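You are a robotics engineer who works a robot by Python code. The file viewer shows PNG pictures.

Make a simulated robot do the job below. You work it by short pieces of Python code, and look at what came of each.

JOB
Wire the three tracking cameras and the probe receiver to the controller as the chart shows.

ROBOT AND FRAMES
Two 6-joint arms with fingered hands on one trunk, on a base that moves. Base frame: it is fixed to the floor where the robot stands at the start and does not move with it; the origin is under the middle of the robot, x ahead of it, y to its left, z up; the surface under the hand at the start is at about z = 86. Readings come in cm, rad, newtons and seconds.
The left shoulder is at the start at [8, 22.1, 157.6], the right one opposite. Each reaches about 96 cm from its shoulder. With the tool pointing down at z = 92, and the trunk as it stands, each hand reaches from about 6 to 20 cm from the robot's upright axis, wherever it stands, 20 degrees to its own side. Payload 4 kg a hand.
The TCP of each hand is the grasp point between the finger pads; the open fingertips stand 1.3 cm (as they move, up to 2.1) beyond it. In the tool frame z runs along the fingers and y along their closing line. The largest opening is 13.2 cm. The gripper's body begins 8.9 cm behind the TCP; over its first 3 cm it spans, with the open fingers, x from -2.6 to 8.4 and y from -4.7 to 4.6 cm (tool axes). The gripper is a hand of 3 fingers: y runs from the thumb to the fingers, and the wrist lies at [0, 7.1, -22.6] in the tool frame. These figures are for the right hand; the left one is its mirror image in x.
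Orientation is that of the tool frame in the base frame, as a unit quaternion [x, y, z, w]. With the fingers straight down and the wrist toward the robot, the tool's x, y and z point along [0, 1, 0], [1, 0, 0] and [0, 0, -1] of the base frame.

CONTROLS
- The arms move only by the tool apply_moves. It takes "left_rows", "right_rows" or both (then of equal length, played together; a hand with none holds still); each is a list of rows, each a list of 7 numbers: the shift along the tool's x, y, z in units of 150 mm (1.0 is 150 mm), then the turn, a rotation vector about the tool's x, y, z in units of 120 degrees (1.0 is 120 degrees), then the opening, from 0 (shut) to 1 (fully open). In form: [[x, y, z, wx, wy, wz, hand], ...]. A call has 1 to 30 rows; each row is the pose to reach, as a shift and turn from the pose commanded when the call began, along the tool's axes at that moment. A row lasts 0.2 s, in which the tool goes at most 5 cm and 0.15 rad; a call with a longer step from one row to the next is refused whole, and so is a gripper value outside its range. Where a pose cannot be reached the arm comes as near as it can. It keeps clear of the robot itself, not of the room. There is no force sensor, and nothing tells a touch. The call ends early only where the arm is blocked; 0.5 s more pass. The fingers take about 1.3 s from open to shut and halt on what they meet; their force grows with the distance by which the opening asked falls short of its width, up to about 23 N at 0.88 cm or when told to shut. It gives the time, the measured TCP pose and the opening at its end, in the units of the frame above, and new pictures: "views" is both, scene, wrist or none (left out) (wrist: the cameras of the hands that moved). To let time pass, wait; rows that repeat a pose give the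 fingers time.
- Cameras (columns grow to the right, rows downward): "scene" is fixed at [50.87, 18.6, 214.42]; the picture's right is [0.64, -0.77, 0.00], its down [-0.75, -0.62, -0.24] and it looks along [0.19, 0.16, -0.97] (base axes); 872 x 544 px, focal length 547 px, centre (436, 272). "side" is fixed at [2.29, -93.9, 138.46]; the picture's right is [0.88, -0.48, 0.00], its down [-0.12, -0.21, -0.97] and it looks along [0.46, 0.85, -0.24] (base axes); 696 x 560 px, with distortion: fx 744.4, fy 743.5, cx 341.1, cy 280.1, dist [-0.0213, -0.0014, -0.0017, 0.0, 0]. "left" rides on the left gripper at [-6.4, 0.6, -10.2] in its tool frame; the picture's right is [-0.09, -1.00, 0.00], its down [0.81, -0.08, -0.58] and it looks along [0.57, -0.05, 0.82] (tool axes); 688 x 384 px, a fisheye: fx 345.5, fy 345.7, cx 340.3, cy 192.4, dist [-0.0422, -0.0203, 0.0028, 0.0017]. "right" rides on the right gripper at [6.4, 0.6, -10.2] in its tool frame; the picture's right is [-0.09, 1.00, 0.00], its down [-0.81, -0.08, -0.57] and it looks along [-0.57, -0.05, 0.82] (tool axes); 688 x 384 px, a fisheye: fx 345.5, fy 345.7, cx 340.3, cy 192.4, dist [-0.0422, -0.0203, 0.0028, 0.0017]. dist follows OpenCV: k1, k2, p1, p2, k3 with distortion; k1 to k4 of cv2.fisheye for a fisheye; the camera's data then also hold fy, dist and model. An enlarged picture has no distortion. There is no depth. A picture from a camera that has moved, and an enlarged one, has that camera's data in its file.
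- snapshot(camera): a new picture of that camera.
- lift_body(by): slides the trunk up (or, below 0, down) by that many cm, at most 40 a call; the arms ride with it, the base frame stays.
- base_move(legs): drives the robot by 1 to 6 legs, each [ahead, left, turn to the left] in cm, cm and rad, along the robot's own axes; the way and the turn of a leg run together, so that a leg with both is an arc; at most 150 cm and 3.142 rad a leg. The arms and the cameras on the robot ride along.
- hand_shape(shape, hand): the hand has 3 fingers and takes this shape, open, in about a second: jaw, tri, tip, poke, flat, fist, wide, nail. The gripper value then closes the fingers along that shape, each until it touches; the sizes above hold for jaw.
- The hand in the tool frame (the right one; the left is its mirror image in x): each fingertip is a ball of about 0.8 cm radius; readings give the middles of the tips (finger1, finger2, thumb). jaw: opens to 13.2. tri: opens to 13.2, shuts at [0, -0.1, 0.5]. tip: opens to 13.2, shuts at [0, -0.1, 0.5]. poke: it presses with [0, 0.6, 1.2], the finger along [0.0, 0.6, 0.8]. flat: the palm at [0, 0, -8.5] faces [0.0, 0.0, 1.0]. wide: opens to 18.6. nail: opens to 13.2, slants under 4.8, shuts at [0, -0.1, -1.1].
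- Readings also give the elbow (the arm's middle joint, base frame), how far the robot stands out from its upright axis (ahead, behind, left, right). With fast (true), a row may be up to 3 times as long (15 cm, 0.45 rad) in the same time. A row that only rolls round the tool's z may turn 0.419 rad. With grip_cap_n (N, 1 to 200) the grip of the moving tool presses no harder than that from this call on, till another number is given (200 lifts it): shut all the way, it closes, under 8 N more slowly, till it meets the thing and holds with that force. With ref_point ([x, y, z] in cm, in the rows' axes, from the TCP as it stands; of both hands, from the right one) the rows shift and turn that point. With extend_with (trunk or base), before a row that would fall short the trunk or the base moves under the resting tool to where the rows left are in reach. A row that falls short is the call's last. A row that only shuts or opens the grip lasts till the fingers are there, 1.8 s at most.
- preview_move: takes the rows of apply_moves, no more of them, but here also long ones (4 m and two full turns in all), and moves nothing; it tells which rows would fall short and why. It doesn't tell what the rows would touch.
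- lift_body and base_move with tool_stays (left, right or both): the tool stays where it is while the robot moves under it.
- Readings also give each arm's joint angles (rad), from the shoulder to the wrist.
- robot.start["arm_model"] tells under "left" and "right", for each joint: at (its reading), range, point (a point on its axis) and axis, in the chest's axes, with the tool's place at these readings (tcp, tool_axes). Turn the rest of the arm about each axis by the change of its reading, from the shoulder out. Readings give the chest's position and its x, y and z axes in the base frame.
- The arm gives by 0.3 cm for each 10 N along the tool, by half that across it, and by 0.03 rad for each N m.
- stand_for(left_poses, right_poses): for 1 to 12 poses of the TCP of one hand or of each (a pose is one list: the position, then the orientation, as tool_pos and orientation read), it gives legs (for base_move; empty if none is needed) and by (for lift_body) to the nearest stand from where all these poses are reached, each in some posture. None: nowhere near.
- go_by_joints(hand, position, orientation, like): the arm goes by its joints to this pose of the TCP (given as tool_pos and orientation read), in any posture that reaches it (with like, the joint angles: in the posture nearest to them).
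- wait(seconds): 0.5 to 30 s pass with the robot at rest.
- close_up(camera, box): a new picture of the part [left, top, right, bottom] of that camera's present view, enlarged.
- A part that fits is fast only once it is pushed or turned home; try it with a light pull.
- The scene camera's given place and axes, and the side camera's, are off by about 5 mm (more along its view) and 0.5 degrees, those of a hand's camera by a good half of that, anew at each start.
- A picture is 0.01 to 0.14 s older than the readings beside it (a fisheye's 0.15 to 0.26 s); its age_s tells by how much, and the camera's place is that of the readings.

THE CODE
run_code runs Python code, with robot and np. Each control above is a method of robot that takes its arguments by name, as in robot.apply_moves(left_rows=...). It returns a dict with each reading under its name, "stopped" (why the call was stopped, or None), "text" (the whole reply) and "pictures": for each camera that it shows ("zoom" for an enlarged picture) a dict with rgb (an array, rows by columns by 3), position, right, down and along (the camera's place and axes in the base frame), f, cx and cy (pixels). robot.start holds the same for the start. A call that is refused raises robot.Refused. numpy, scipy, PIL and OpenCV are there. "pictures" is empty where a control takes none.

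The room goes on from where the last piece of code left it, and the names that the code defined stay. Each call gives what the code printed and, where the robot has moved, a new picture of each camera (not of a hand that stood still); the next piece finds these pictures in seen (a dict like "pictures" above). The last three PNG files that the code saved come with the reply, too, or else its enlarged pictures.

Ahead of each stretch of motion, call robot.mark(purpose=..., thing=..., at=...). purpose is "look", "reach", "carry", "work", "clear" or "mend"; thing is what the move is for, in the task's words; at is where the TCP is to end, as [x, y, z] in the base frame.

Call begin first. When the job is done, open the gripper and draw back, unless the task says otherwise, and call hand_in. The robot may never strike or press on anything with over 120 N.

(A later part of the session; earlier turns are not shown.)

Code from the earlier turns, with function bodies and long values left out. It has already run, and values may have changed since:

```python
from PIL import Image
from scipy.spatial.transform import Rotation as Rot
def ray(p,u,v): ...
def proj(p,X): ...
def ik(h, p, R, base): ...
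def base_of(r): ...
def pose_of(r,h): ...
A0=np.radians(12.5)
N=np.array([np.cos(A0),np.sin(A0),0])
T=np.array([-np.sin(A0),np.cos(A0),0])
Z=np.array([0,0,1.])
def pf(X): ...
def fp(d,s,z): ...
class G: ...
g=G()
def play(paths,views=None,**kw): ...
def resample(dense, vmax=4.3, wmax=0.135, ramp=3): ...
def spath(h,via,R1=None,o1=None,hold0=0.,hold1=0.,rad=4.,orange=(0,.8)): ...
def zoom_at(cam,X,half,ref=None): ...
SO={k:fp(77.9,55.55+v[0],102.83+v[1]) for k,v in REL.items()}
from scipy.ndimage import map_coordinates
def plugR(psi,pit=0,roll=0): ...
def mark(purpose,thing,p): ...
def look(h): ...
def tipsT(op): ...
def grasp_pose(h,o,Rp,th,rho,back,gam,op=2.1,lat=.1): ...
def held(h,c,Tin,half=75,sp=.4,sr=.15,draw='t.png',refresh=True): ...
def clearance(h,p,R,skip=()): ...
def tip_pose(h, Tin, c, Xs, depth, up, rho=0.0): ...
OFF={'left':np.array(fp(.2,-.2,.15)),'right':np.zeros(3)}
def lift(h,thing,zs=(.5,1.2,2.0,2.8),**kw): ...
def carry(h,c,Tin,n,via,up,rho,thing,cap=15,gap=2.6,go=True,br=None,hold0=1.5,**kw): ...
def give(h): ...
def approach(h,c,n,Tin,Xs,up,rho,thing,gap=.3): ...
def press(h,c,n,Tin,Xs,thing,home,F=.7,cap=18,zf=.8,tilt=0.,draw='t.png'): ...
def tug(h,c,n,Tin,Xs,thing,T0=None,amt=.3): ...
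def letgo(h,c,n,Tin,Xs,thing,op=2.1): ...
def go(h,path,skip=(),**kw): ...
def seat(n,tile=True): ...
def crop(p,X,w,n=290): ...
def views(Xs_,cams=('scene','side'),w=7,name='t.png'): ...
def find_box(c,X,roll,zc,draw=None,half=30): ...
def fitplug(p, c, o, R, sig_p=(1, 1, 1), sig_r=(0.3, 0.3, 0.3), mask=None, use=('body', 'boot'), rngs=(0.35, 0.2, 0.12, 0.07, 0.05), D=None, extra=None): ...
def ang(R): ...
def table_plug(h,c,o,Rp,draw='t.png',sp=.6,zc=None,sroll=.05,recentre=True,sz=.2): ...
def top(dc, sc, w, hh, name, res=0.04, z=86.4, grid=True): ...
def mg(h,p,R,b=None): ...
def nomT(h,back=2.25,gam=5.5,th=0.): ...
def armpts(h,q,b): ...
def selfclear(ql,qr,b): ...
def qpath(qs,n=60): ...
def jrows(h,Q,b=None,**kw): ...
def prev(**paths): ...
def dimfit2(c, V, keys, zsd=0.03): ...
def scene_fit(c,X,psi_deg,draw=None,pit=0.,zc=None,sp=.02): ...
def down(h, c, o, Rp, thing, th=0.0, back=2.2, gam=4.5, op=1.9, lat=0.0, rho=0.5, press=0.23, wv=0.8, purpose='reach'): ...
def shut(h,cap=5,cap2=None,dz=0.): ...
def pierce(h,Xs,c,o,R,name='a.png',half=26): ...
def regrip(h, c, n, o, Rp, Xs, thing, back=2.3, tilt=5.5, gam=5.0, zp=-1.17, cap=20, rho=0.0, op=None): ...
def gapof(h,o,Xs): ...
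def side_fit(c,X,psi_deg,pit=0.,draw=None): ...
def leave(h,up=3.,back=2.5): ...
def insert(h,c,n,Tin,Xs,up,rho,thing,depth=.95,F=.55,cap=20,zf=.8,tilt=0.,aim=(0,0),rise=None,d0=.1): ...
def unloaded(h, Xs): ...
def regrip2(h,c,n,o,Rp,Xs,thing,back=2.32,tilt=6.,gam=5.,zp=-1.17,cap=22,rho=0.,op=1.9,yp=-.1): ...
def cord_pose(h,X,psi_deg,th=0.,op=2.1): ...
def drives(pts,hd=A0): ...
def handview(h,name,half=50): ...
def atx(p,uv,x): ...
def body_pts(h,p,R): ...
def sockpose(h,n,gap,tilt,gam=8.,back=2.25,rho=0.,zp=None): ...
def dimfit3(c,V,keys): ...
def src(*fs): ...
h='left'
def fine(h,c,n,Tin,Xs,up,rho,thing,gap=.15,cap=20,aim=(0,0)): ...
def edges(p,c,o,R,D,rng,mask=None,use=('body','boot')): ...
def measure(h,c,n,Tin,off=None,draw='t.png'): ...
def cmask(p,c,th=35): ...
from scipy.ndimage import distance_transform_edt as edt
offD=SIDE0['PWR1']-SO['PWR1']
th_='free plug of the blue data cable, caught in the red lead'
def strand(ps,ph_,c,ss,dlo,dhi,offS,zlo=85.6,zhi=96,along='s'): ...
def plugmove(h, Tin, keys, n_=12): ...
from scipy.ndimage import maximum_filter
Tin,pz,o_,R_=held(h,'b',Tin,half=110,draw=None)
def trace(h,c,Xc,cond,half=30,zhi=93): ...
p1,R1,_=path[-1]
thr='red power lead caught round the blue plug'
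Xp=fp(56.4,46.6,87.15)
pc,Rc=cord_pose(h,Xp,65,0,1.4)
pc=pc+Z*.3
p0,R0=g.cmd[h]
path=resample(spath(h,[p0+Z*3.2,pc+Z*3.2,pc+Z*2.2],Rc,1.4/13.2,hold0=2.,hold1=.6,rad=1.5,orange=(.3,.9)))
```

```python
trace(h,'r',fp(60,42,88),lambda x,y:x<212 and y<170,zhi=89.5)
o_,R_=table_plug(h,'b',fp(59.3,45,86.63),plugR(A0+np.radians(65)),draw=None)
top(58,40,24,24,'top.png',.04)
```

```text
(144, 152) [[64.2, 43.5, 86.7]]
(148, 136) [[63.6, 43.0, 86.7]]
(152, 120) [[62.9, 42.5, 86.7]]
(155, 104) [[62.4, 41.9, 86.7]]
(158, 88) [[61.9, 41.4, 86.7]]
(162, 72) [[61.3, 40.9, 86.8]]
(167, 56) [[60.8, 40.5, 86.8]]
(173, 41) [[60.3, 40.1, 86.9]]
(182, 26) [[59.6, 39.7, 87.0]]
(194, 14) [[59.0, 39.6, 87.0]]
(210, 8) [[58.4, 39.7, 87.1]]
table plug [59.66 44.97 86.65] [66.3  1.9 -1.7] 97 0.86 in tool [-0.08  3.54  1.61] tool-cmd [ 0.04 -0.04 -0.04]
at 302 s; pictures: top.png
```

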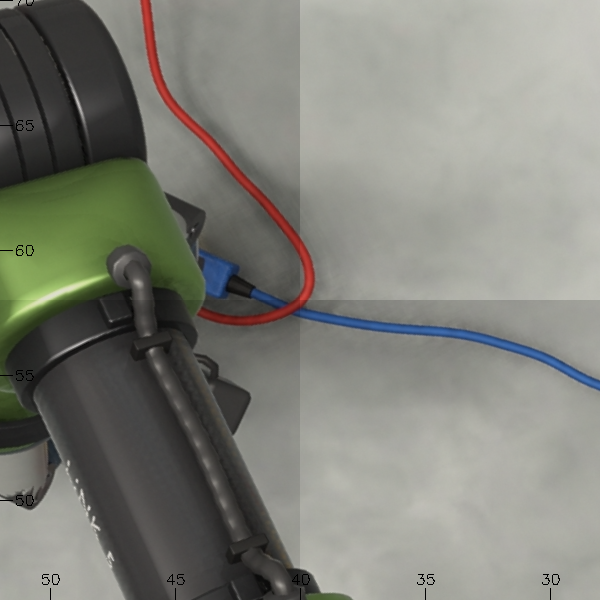

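```python
Xp=fp(62.35,41.9,86.7)
pc,Rc=cord_pose(h,Xp,43,0,1.4);pc=pc+Z*.05
p0,R0=g.cmd[h]
path=resample(spath(h,[p0+Z*.9+(pc-p0)*[.4,.4,0],pc+Z*3.0,pc+Z*1.6],Rc,1.4/13.2,hold0=.3,hold1=.8,rad=1.5))
for X_,hd in[((62.4,42.5,91),35),((63.5,47,91),10),((65.5,52,88),-15),((65.5,53,87),-20)]:
    p_,R2=cord_pose(h,fp(*X_),hd,0,1.4);p_[2]=pc[2]+X_[2]-86.8;print(X_,[(np.round(x[0],2),round(float(x[1]),2)) for x in ik(h,p_,R2,base_of(g.r))][:1],clearance(h,p_,R2))
mark('mend',thr,pc);go(h,path)
look(h);trace(h,'r',fp(60,42,88),lambda x,y:260<x<400 and y<260,zhi=88.5)
```

```text
(62.4, 42.5, 91) [(array([ 0.33,  0.25,  0.  ,  1.14, -0.67, -1.6 , -1.25]), 0.4)] {'dev': 7.15, 'lens': 8.08, 'plugs': 10.36, 'table': 4.33}
(63.5, 47, 91) [(array([ 0.41,  0.24,  0.  ,  1.16, -0.71, -1.28, -1.65]), 0.73)] {'dev': 8.9, 'lens': 9.77, 'plugs': 9.23, 'table': 4.33}
(65.5, 52, 88) [(array([ 0.52,  0.32,  0.  ,  0.95, -0.65, -0.84, -2.03]), 0.58)] {'dev': 9.38, 'lens': 8.9, 'plugs': 7.08, 'table': 1.33}
(65.5, 53, 87) [(array([ 0.55,  0.34,  0.  ,  0.88, -0.63, -0.74, -2.12]), 0.52)] {'dev': 9.47, 'lens': 9.34, 'plugs': 7.28, 'table': 0.33}
left 6 rows; min margin 0.25 jump 0.05 q end [ 0.33  0.3   0.    0.99 -0.63 -1.61 -1.08] tilt max 0 zmin 87.4
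{'dev': 6.37, 'lens': 7.07, 'plugs': 9.81, 'table': 1.73}
left t 303.4 at [62.31 41.93 87.41] err [-0.07  0.06 -0.04] rot [ 0.002  0.001 -0.001] open 1.41
(320, 248) []
(321, 215) []
(321, 232) []
(324, 199) []
(326, 183) [[63.1, 42.4, 86.9]]
(327, 167) [[62.6, 41.9, 86.9]]
(328, 151) [[62.1, 41.5, 86.9]]
(330, 135) [[61.6, 41.1, 86.9]]
(332, 119) [[61.2, 40.7, 86.9]]
(335, 103) [[60.7, 40.3, 86.9]]
(339, 87) [[60.3, 40.0, 86.9]]
(346, 71) [[59.7, 39.7, 87.0]]
(356, 58) [[59.2, 39.6, 87.0]]
(370, 48) [[58.7, 39.6, 87.0]]
(386, 44) [[58.2, 39.8, 87.1]]
at 303 s; pictures: scene, left, side, 1211_zoom.png
```

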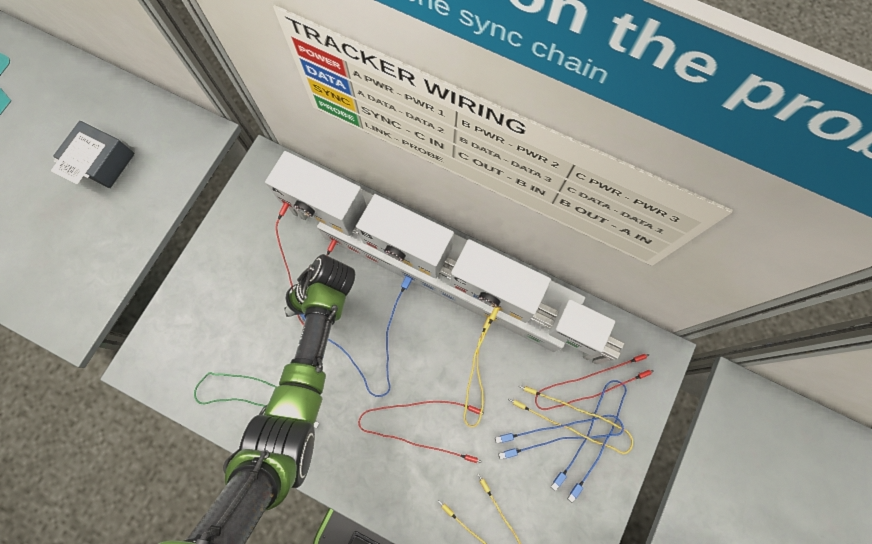

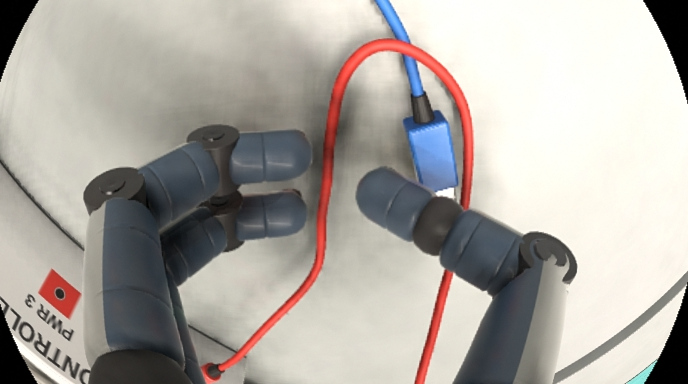

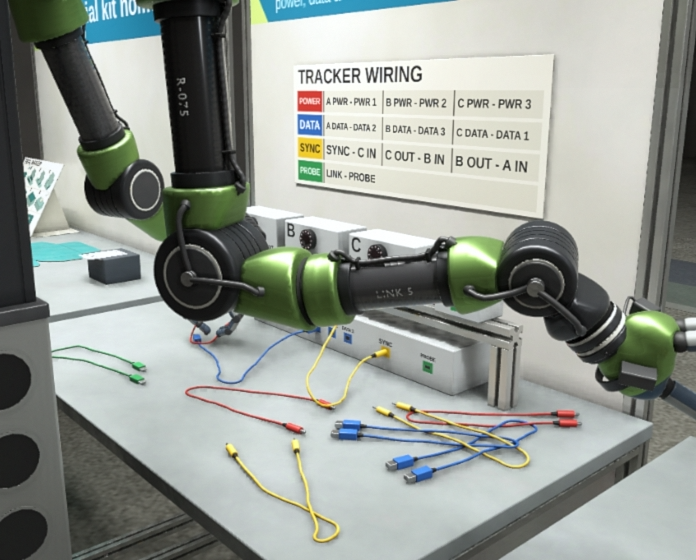

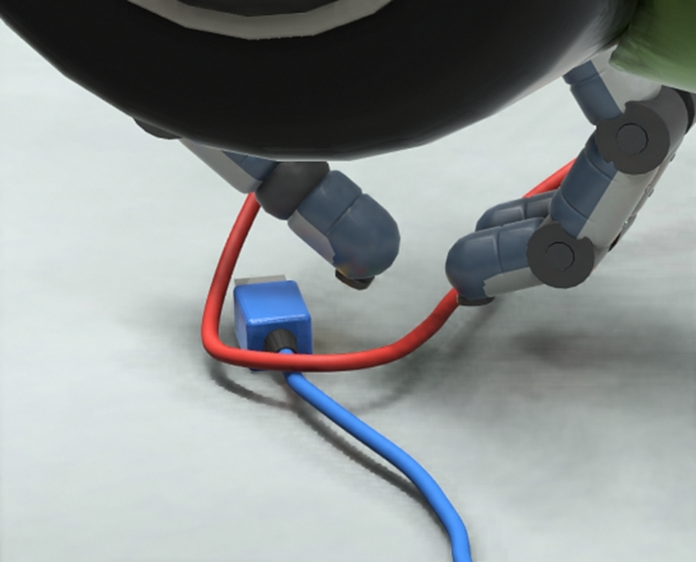

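```python
p0,R0=g.cmd[h]
play({h:[(p0-Z*.7,R0,g.op[h]),(p0-Z*1.3,R0,g.op[h]),(p0-Z*1.6,R0,g.op[h]),(p0-Z*1.6,R0,0.)]},grip_cap_n=7);print(g.r['left_fingertips'])
pA=g.cmd[h][0].copy()
mark('mend',thr,pA+Z*4.5)
play({h:[(pA+Z*z+N*z*.1,R0,0.) for z in(.6,1.6,2.8,3.9,4.5)]})
Image.fromarray(zoom_at('side',fp(60,43,89),36)['rgb']).save('a.png')
```

```text
left t 305.6 at [62.34 41.94 85.9 ] err [-0.05  0.08  0.05] rot [ 0.006 -0.    -0.001] open 0.01
[[-1.18, 0.65, -0.96], [1.11, 0.53, -0.98], [0.03, -0.88, -1.03]]
left t 307.2 at [62.81 41.83 90.4 ] err [-0.02 -0.04  0.05] rot [ 0.004 -0.001 -0.001] open 0.01
at 307 s; pictures: scene, left, side, a.png
```

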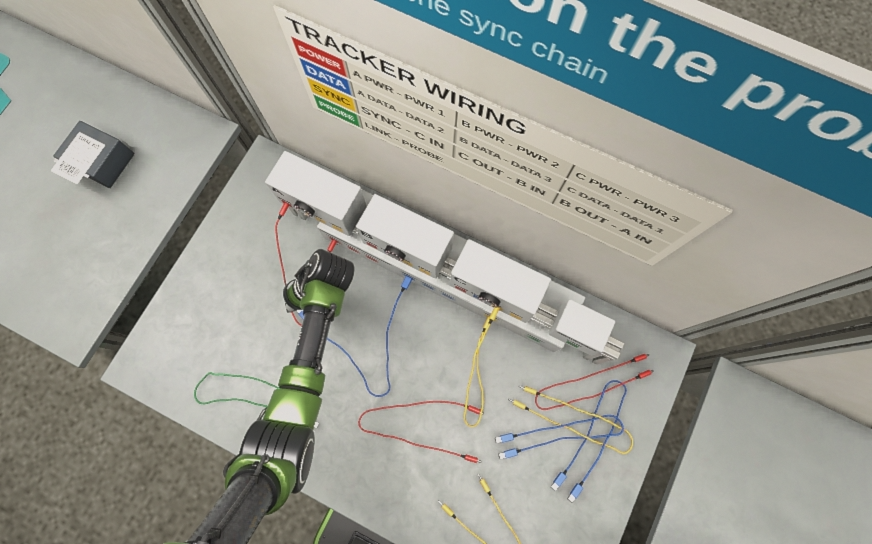

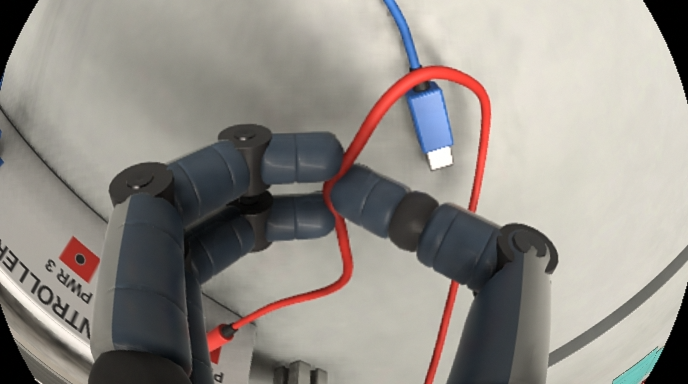

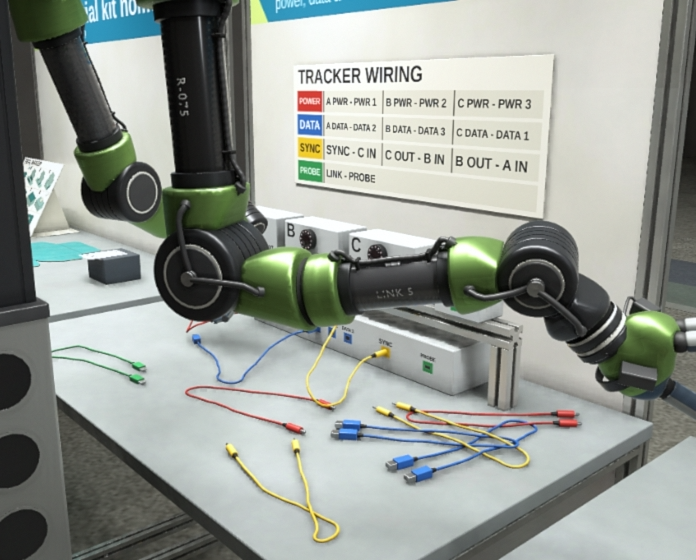

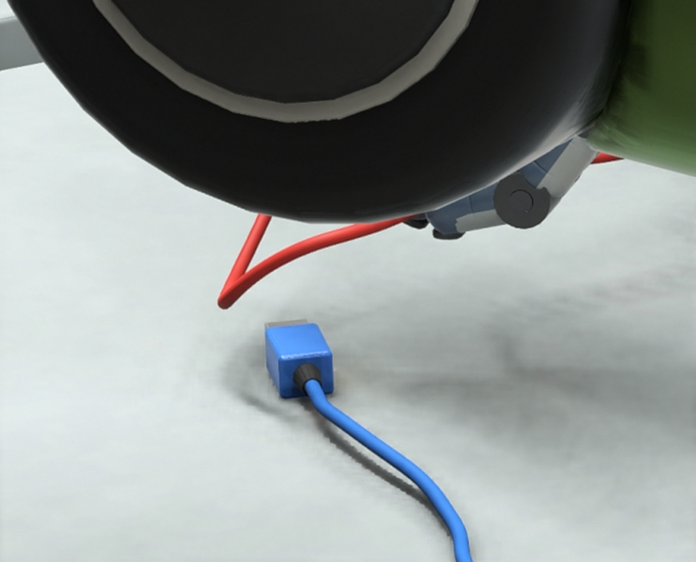

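```python
pe,Re=cord_pose(h,fp(65.8,54.8,86.5),-22,0,1.4);pe[2]=pA[2]+.35
path=resample(spath(h,[fp(64,48,91),pe+Z*2.2,pe],Re,hold0=.5,hold1=.8,rad=3),vmax=2.2,wmax=.13)
v=Re@np.array([0,-1,0.])
path+=[(pe,Re,1.5/13.2),(pe+v*.4+Z*.5,Re,1.8/13.2),(pe+v*.5+Z*1.6,Re,2.0/13.2),(pe+v*.3+Z*3.2,Re,2.2/13.2)]
mark('mend',thr,pe);go(h,path)
```

```text
left 16 rows; min margin 0.34 jump 0.12 q end [ 0.59  0.34  0.    0.99 -0.53 -0.79 -2.28] tilt max 0 zmin 86.2
{'dev': 5.98, 'lens': 7.54, 'plugs': 5.8, 'table': 0.48}
left t 312.0 at [65.86 55.07 89.42] err [-0.03  0.04  0.02] rot [ 0.001  0.002 -0.002] open 2.14
at 312 s; pictures: scene, left, side
```

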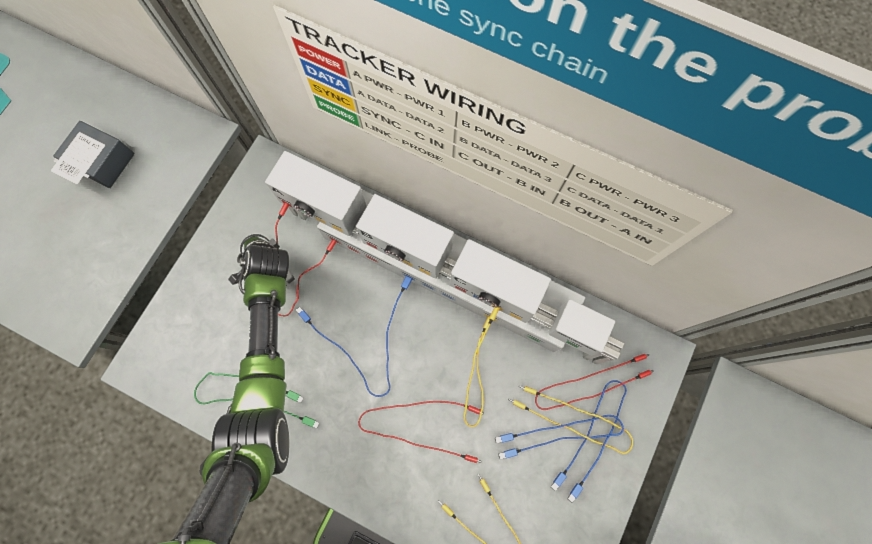

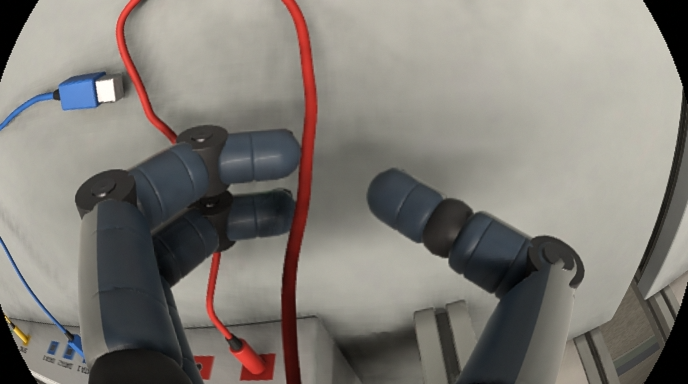

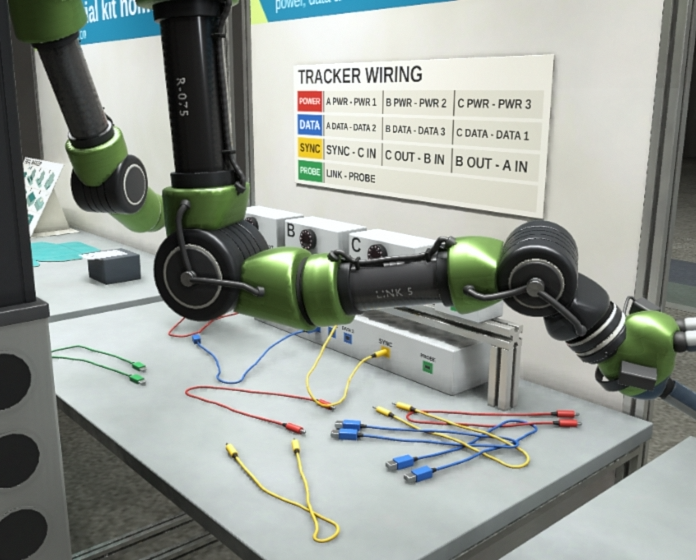

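```python
oA,RA=scene_fit('b',fp(59.1,43.7,86.6),66)
pg,Rg=grasp_pose(h,oA,RA,np.radians(3),np.radians(.5),2.22,np.radians(8),lat=0.)
ph=pg+Z*2.1;p0,R0=g.cmd[h]
th_='blue data cable to C DATA'
pre=[(p0+fp(-.8,-.2,.3),R0,3/13.2),(p0+fp(-2.5,-.3,.8),R0,3.2/13.2)]
sv=g.cmd[h],g.op[h];g.cmd[h]=pre[-1][:2];g.op[h]=pre[-1][2]
dense=spath(h,[fp(58.5,54,92),ph+Z*3.2+T*1.5,ph],Rg,2.4/13.2,hold0=3.5,hold1=1.5,rad=3);g.cmd[h],g.op[h]=sv
path=resample([(p0,R0,g.op[h])]+pre+dense)
mark('reach',th_,ph);go(h,path)
o_,R_=table_plug(h,'b',oA,RA)
```

```text
scene plug [59.66 45.45 86.63] [68.9 -0.2  2.1] 164 0.28
left 15 rows; min margin 0.24 jump 0.16 q end [ 0.4   0.23  0.    1.1  -0.57 -1.74 -0.88] tilt max 3 zmin 87.9
{'dev': 9.13, 'lens': 9.13, 'plugs': 6.36, 'table': 2.18}
left t 315.6 at [58.95 43.44 87.97] err [0.01 0.03 0.02] rot [0.005 0.005 0.   ] open 2.54
table plug [59.84 45.37 86.45] [68.3  1.   0.2] 185 0.24 in tool [ 1.98 -0.18  1.71] tool-cmd [0.04 0.07 0.09]
at 316 s; pictures: scene, left, side, t.png
```

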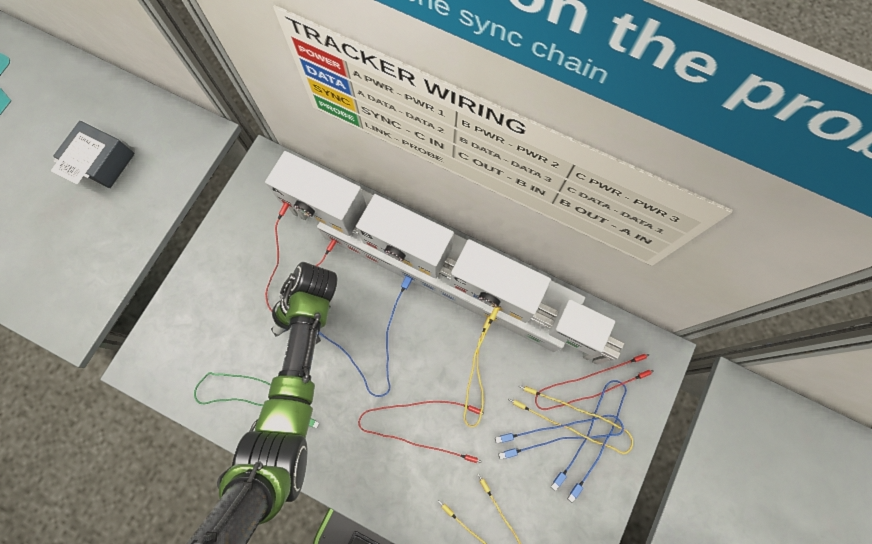

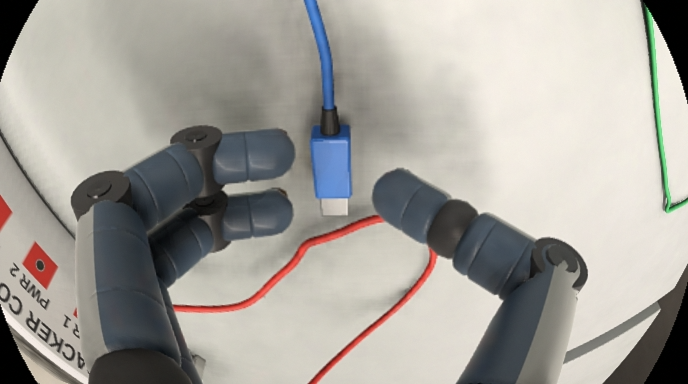

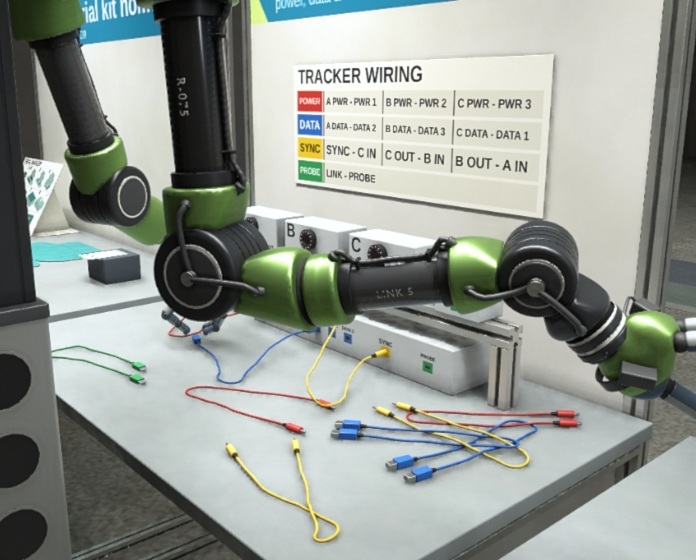

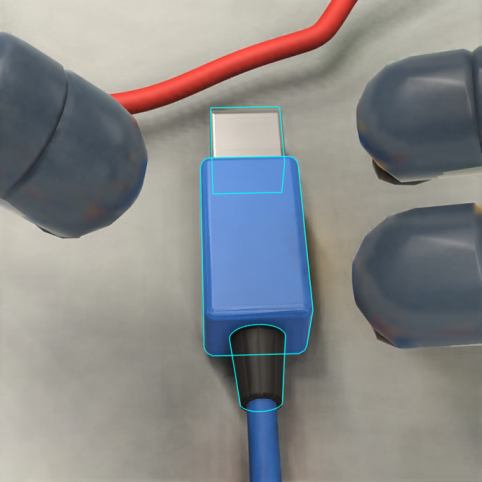

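```python
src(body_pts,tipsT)
for gam in(4,8,12):
  for tilt in(2,5,8,12):
    p,R=sockpose(h,'CDATA',0,tilt,gam,2.2);p2,R2=sockpose(h,'CDATA',1.3,tilt,gam,2.2)
    print(gam,tilt,clearance(h,p,R),clearance(h,p2,R2),[round(float(x[1]),2) for x in ik(h,p,R,base_of(g.r))])
```

```text
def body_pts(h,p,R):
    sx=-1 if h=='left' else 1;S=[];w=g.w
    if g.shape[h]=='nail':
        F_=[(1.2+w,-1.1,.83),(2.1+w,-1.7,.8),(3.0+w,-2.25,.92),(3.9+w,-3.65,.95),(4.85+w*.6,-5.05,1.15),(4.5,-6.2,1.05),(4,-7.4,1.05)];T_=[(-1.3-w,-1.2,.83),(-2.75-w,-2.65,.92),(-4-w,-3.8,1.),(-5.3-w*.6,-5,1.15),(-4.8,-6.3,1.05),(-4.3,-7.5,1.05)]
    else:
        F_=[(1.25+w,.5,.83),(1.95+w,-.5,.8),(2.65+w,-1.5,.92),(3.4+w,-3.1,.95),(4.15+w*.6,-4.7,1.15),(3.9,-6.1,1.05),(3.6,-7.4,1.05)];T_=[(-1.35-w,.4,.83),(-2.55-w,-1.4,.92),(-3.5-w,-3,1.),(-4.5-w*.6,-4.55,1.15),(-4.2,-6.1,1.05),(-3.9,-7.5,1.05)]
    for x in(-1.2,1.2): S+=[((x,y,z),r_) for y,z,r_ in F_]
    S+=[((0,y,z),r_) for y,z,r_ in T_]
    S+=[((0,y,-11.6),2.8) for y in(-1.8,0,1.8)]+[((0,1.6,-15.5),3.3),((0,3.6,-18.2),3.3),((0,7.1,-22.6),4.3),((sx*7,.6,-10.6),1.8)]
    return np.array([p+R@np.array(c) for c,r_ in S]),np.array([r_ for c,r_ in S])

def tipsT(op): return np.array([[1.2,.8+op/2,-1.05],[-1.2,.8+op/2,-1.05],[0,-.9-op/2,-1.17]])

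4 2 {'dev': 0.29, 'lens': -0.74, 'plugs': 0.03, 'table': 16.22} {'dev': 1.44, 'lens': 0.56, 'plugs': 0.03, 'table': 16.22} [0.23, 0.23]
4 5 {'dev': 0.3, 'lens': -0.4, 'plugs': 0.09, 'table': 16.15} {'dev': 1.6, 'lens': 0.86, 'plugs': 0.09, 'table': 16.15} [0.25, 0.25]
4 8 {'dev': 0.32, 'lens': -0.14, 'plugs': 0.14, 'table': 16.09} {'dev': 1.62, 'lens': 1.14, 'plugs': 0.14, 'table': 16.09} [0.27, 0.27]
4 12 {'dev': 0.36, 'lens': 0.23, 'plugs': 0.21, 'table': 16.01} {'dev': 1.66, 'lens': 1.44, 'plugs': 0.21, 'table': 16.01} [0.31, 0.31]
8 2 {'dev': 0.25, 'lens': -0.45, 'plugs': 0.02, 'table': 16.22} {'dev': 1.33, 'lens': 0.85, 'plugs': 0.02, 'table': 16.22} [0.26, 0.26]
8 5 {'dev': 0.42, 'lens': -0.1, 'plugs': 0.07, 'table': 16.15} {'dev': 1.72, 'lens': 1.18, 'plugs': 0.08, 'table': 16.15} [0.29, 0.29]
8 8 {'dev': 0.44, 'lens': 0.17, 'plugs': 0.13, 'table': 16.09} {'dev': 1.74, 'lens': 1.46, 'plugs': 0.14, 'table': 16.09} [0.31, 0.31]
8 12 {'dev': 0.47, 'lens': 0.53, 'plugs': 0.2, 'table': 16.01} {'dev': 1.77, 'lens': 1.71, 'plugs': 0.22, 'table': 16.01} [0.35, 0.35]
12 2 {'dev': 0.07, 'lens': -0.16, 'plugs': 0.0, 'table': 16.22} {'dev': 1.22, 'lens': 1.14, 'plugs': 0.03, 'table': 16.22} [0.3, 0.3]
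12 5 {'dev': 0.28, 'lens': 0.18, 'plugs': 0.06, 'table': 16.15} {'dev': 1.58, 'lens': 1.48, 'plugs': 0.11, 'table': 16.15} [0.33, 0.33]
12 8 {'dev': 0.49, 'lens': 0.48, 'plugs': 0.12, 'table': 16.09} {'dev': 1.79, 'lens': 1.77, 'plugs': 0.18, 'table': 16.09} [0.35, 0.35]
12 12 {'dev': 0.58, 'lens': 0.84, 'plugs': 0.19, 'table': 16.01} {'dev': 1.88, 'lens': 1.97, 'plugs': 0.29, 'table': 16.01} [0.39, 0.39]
at 316 s; pictures: none, as the robot has not moved
```

```python
Tin=down(h,'b',o_,R_,th_,6.,2.22,8.,2.3,0.,rho=3.,press=.18)
shut(h,5,19)
lift(h,th_,(.5,1.3,2.4))
Tin,pz,o_,R_=held(h,'b',Tin)
```

```text
contact by eye 85.54 by command 85.85
left t 317.0 at [59.12 43.34 85.88] err [0.01 0.07 0.46] rot [0.008 0.007 0.003] open 2.41
tips pushed up by [0.   0.01 0.15] [[-1.25, 1.92, -1.08], [1.17, 1.99, -1.15], [0.01, -1.87, -1.3]]
left t 318.1 at [59.02 43.23 85.83] err [-0.1  -0.04  0.41] rot [0.007 0.004 0.002] open 1.32
[[-1.17, 1.18, -1.16], [1.16, 1.31, -1.08], [-0.01, -1.49, -1.4]]
left t 318.6 at [59.15 43.18 85.68] err [ 0.03 -0.09  0.26] rot [0.003 0.003 0.002] open 1.16
[[-1.17, 1.06, -1.16], [1.21, 1.29, -1.1], [0.02, -1.4, -1.49]]
left t 319.9 at [59.21 43.27 87.8 ] err [ 0.09  0.   -0.02] rot [0.004 0.001 0.002] open 1.03
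[[-1.24, 1.08, -1.12], [1.21, 1.29, -1.1], [0.03, -1.29, -1.39]]
plug [59.933 45.393 88.816] [67.7  1.8  3. ] n 145 0.27 [0.007 0.023 0.024 0.007 0.005 0.002] | in tool [ 2.33 -0.32 -0.74] theta 4.3 yaw-to-thumb 7.2
at 320 s; pictures: scene, left, side, t.png
```

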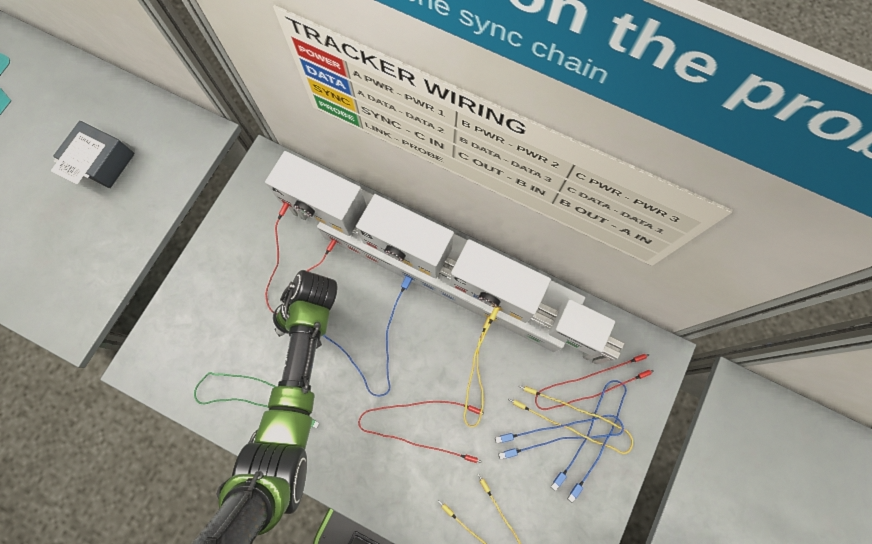

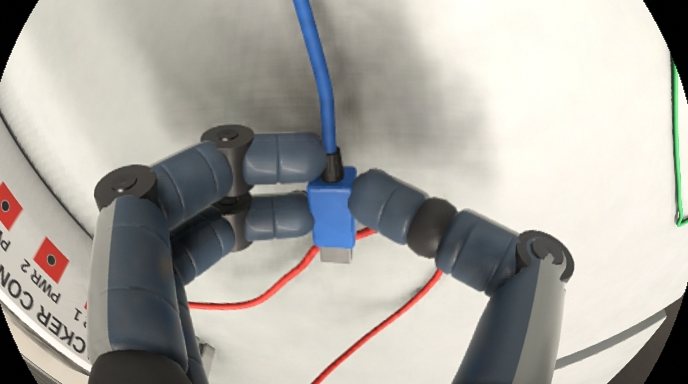

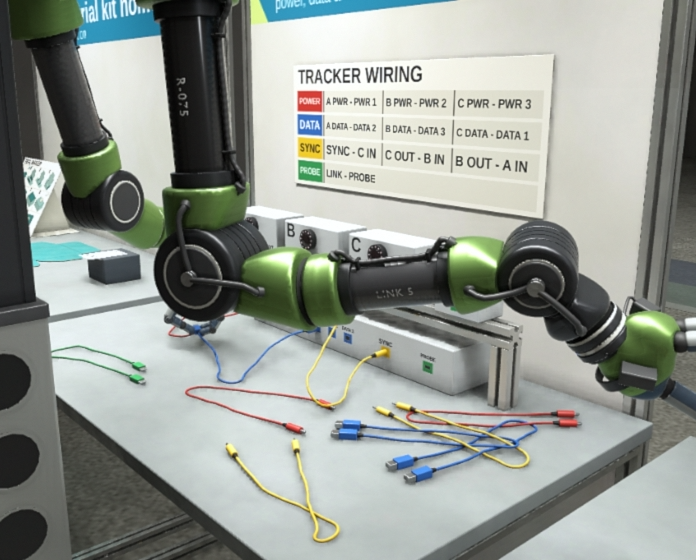

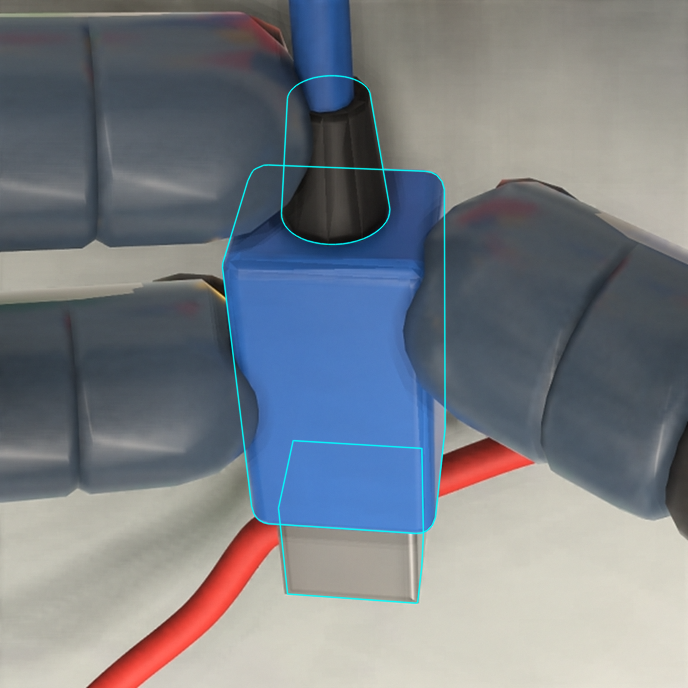

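```python
n='CDATA';print(Rot.from_matrix(Tin[1]).as_euler('xyz',degrees=True))
for dep,up in((0,2),(.95,3),(1.3,4)):
    p,R=tip_pose(h,Tin,'b',SO[n]+OFF[h],dep,np.radians(up),0);print(dep,up,clearance(h,p,R),'hand lean',np.degrees(np.arcsin(-R[:,2]@T)).round(1))
r_=carry(h,'b',Tin,n,[fp(59,40,93),fp(62,20,102.5)],2.,0.,th_,cap=19)
if r_ is None: Tin,Xs,o_,R_=measure(h,'b',n,Tin)
```

```text
[-173.216   -4.23    -7.25 ]
0 2 {'dev': 1.66, 'lens': 1.13, 'plugs': 0.39, 'table': 16.16} hand lean 6.8
0.95 3 {'dev': 0.72, 'lens': 0.33, 'plugs': 0.34, 'table': 16.1} hand lean 6.8
1.3 4 {'dev': 0.37, 'lens': 0.09, 'plugs': 0.29, 'table': 16.03} hand lean 6.8
left 13 rows; min margin 0.1 jump 0.15 q end [-0.36  0.28  0.    1.47 -0.62 -1.74 -1.41] tilt max 13 zmin 88.9
{'dev': 4.26, 'lens': 3.68, 'plugs': 1.95, 'table': 3.17}
margin at full depth [0.33, 0.33]
left t 323.0 at [ 71.91   8.88 101.83] err [-0.02 -0.14 -0.12] rot [0.002 0.001 0.   ] open 0.83
[[-1.24, 1.08, -1.12], [1.22, 1.29, -1.1], [0.03, -1.29, -1.27]]
plug [ 74.139   8.925 102.851] [0.1 4.6 2.1] n 140 0.44 [0.026 0.003 0.026 0.008 0.007 0.002] | in tool [ 2.39 -0.26 -0.73] theta 1.6 yaw-to-thumb 7.0
socket CDATA [ 78.194   9.236 102.996] off [ 0.294 -0.114  0.166] rot [-0.001 -0.001 -0.003] bias 0.006 [('CDATA', 56), ('CPWR', 48), ('BOUT', 43), ('DATA3', 56)] med 0.29 [0.016 0.003 0.01 ]
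socket - tip (ahead,left,up) [2.745 0.308 0.039]
at 323 s; pictures: scene, left, side, t.png
```

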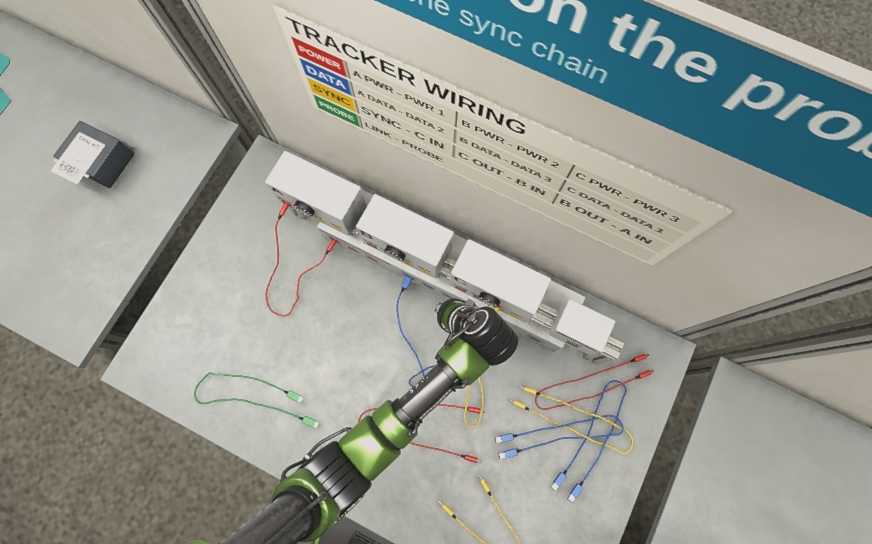

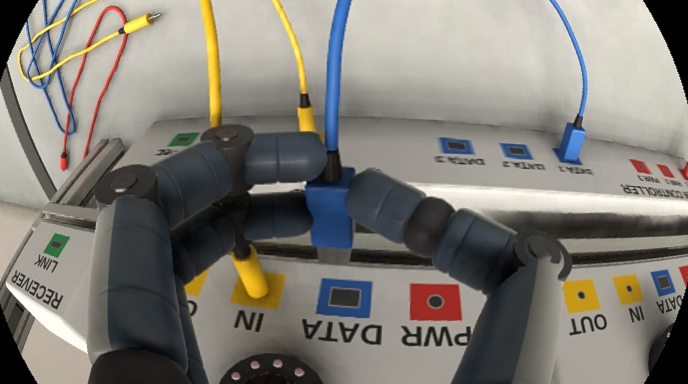

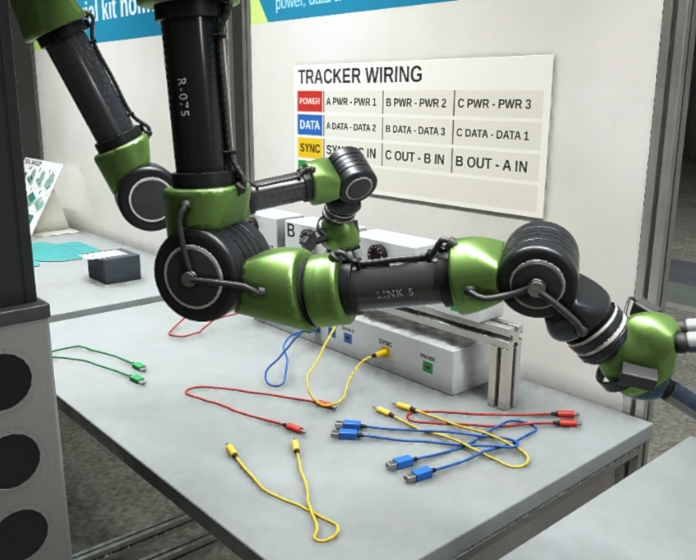

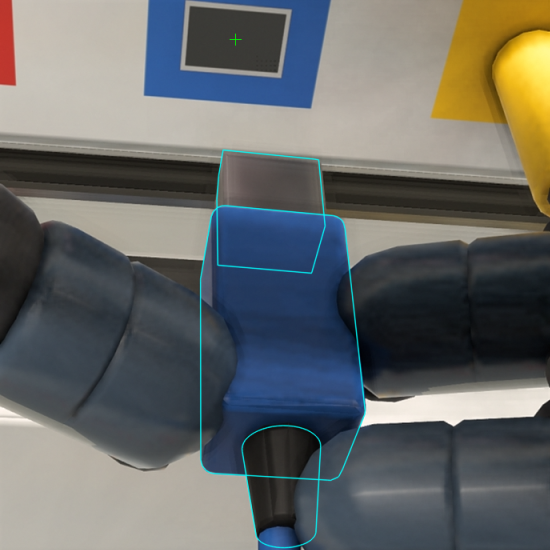

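```python
Tin,Xs,o_,R_=approach(h,'b',n,Tin,Xs,3.,0.,th_,gap=.22)
pierce(h,Xs,'b',o_,R_,half=30)
for dep,up in((0,3),(.95,5),(1.3,7)):
    p,R=tip_pose(h,Tin,'b',SO[n]+OFF[h],dep,np.radians(up),0);print(dep,up,clearance(h,p,R),'hand lean',np.degrees(np.arcsin(-R[:,2]@T)).round(1))
```

```text
left t 324.8 at [ 74.5    9.23 102.05] err [ 0.08 -0.07 -0.05] rot [ 0.006 -0.006 -0.004] open 0.83
plug [ 76.627   9.296 103.024] [-0.7  2.6 -0.7] n 141 0.19 [0.024 0.003 0.024 0.008 0.005 0.002] | in tool [ 2.36 -0.27 -0.72] theta 2.3 yaw-to-thumb 6.7
socket CDATA [ 78.128   9.252 102.983] off [ 0.228 -0.098  0.153] rot [-0.001 -0.003 -0.003] bias 0.008 [('CDATA', 44), ('CPWR', 19), ('BOUT', 56), ('DATA3', 56)] med 0.25 [0.015 0.002 0.011]
socket - tip (ahead,left,up) [ 0.188 -0.028 -0.102]
0 3 {'dev': 1.68, 'lens': 1.02, 'plugs': 0.49, 'table': 16.15} hand lean 7.9
0.95 5 {'dev': 0.74, 'lens': 0.28, 'plugs': 0.39, 'table': 16.02} hand lean 7.9
1.3 7 {'dev': 0.4, 'lens': 0.13, 'plugs': 0.29, 'table': 15.9} hand lean 7.9
at 325 s; pictures: scene, left, side, t.png, a.png
```

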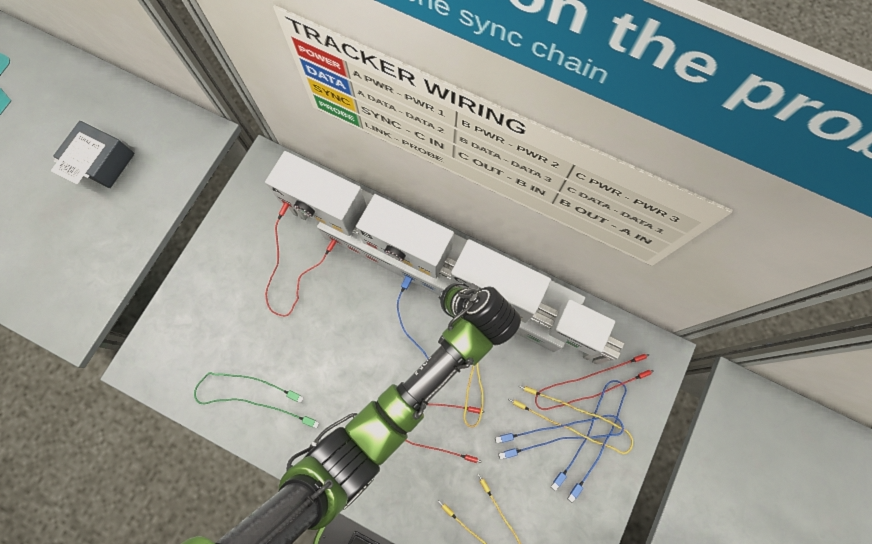

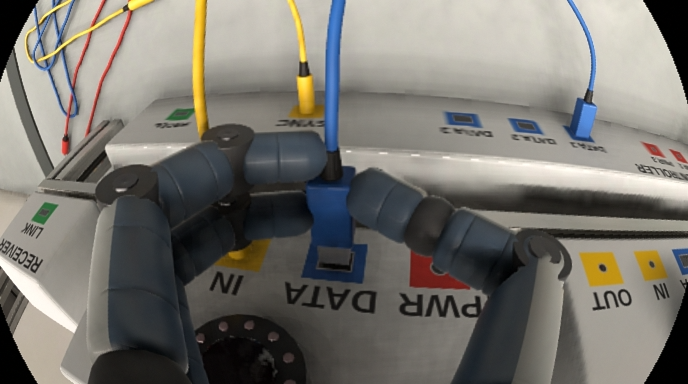

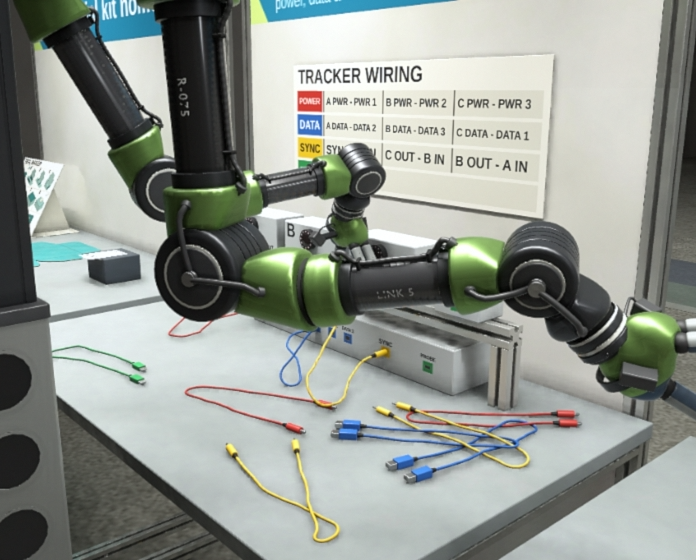

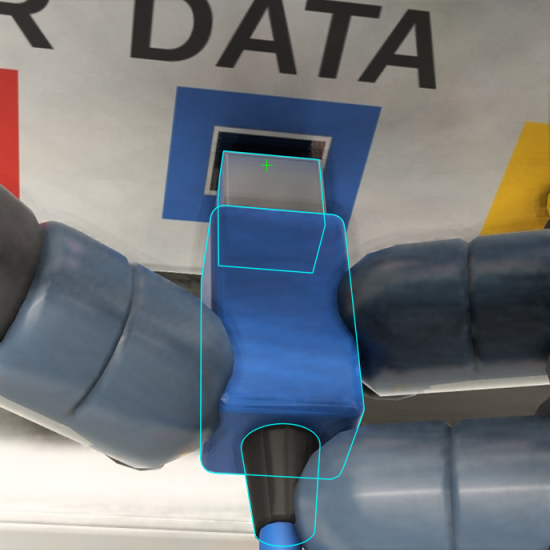

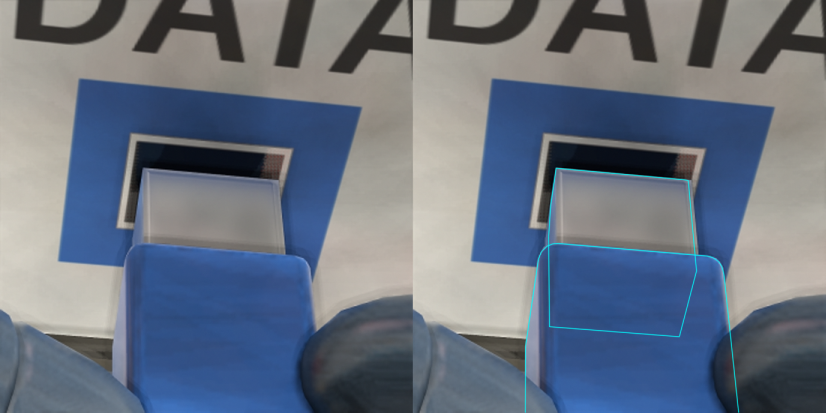

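```python
Tent=Tin;g.nopin=True
Tin,Xs,o_,R_=insert(h,'b',n,Tin,Xs,3.5,0.,th_,depth=.95,F=.45,cap=19,tilt=2.,aim=(.025,0))
print(clearance(h,*pose_of(g.r,h)))
```

```text
left t 326.7 at [ 75.48   9.22 102.08] err [-0.43 -0.03 -0.13] rot [ 0.002  0.007 -0.004] open 0.85
[[-1.23, 0.98, -1.1], [1.22, 1.29, -1.1], [-0.04, -1.23, -1.33]]
socket CDATA [ 78.234   9.238 103.129] off [ 0.334 -0.112  0.299] rot [-0.002 -0.007 -0.003] bias 0.011 [('CDATA', 37), ('CPWR', 6), ('BOUT', 56), ('DATA3', 56)] med 0.22 [0.016 0.002 0.012]
plug [ 77.631   9.286 103.091] [-1.9  3.5  0.6] 95 0.25 in tool [ 2.3  -0.2  -0.65] socket-face [ 0.603 -0.049  0.039]
gap on the axis 0.648
{'dev': 0.73, 'lens': 0.17, 'plugs': 0.67, 'table': 16.25}
at 327 s; pictures: scene, left, side, t.png
```

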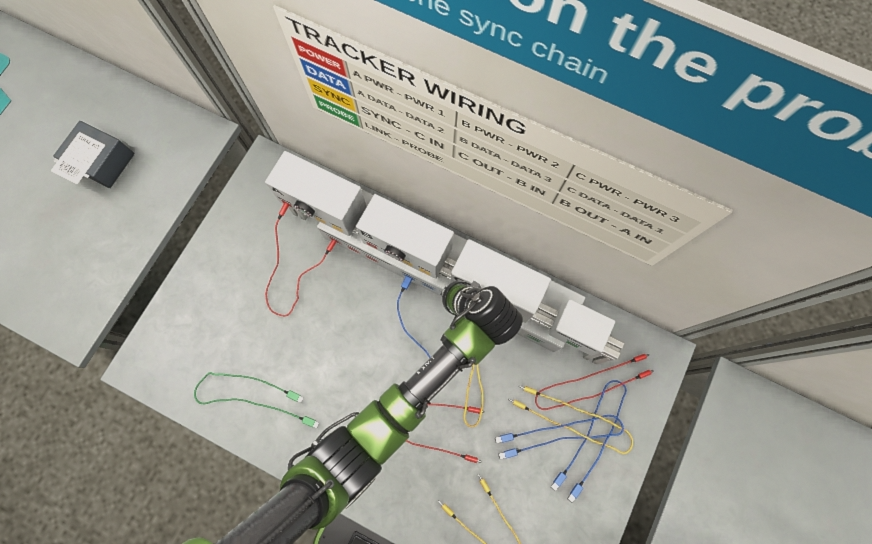

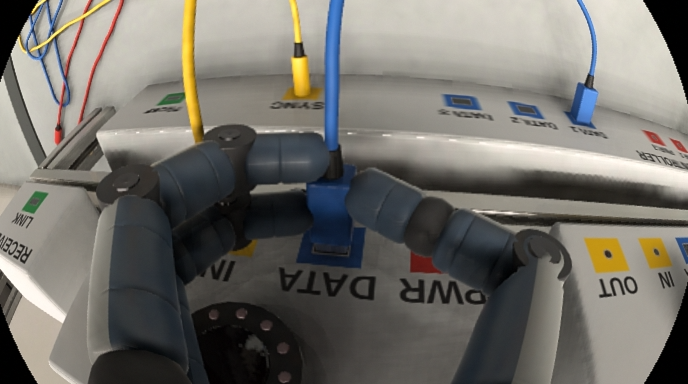

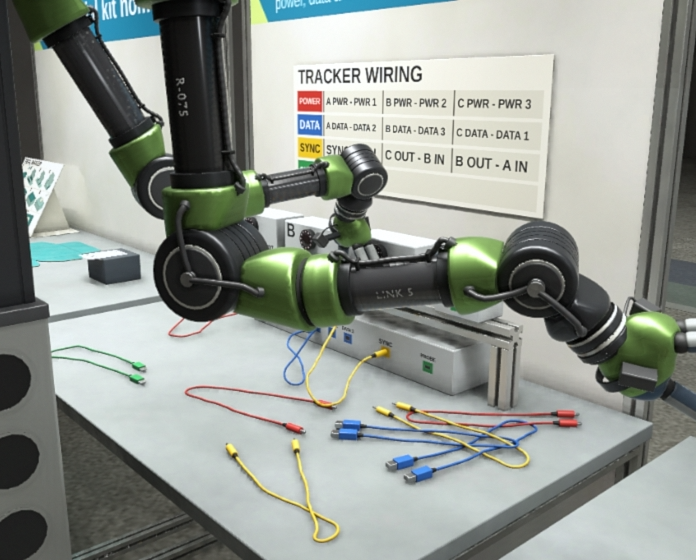

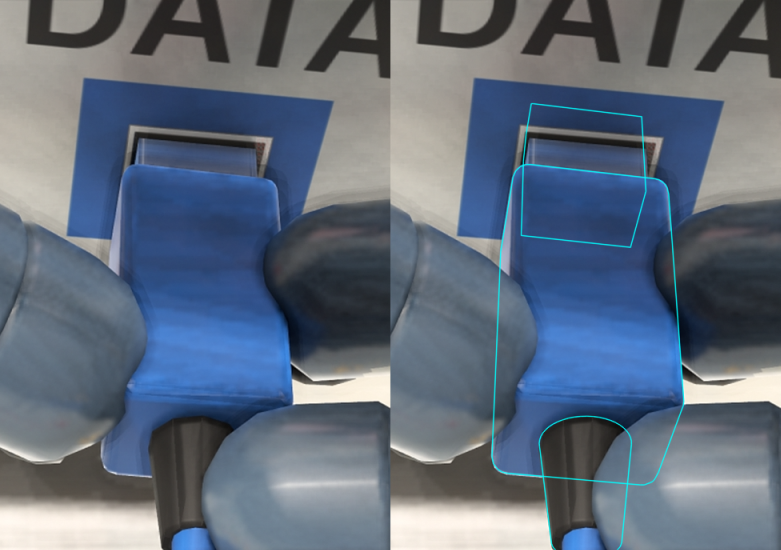

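```python
Tin,Xs,o_,R_=press(h,'b',n,Tin,Xs,th_,1.58,F=.9,cap=21,tilt=3.5)
gapof(h,o_,Xs);print(clearance(h,pose_of(g.r,h)[0]-(Xs-SO[n]),pose_of(g.r,h)[1]))
```

```text
left t 328.1 at [ 76.06   9.22 102.14] err [-0.77 -0.01 -0.29] rot [0.004 0.008 0.001] open 0.83
[[-1.2, 1.02, -1.27], [1.18, 1.4, -0.92], [-0.04, -1.23, -1.33]]
socket CDATA [ 78.243   9.242 102.95 ] off [ 0.343 -0.108  0.12 ] rot [-0.001 -0.002 -0.   ] bias 0.013 [('CDATA', 17), ('BOUT', 56), ('DATA3', 56)] med 0.23 [0.018 0.004 0.014]
plug [ 78.893   9.217 103.027] [-1.8 10.4 -1.2] 75 0.95 in tool [ 2.86 -0.25 -0.36] socket-face [-0.65   0.025 -0.077]
gap on the axis -0.755
{'dev': 0.57, 'lens': 0.24, 'plugs': 0.67, 'table': 16.19}
at 328 s; pictures: scene, left, side, t.png
```

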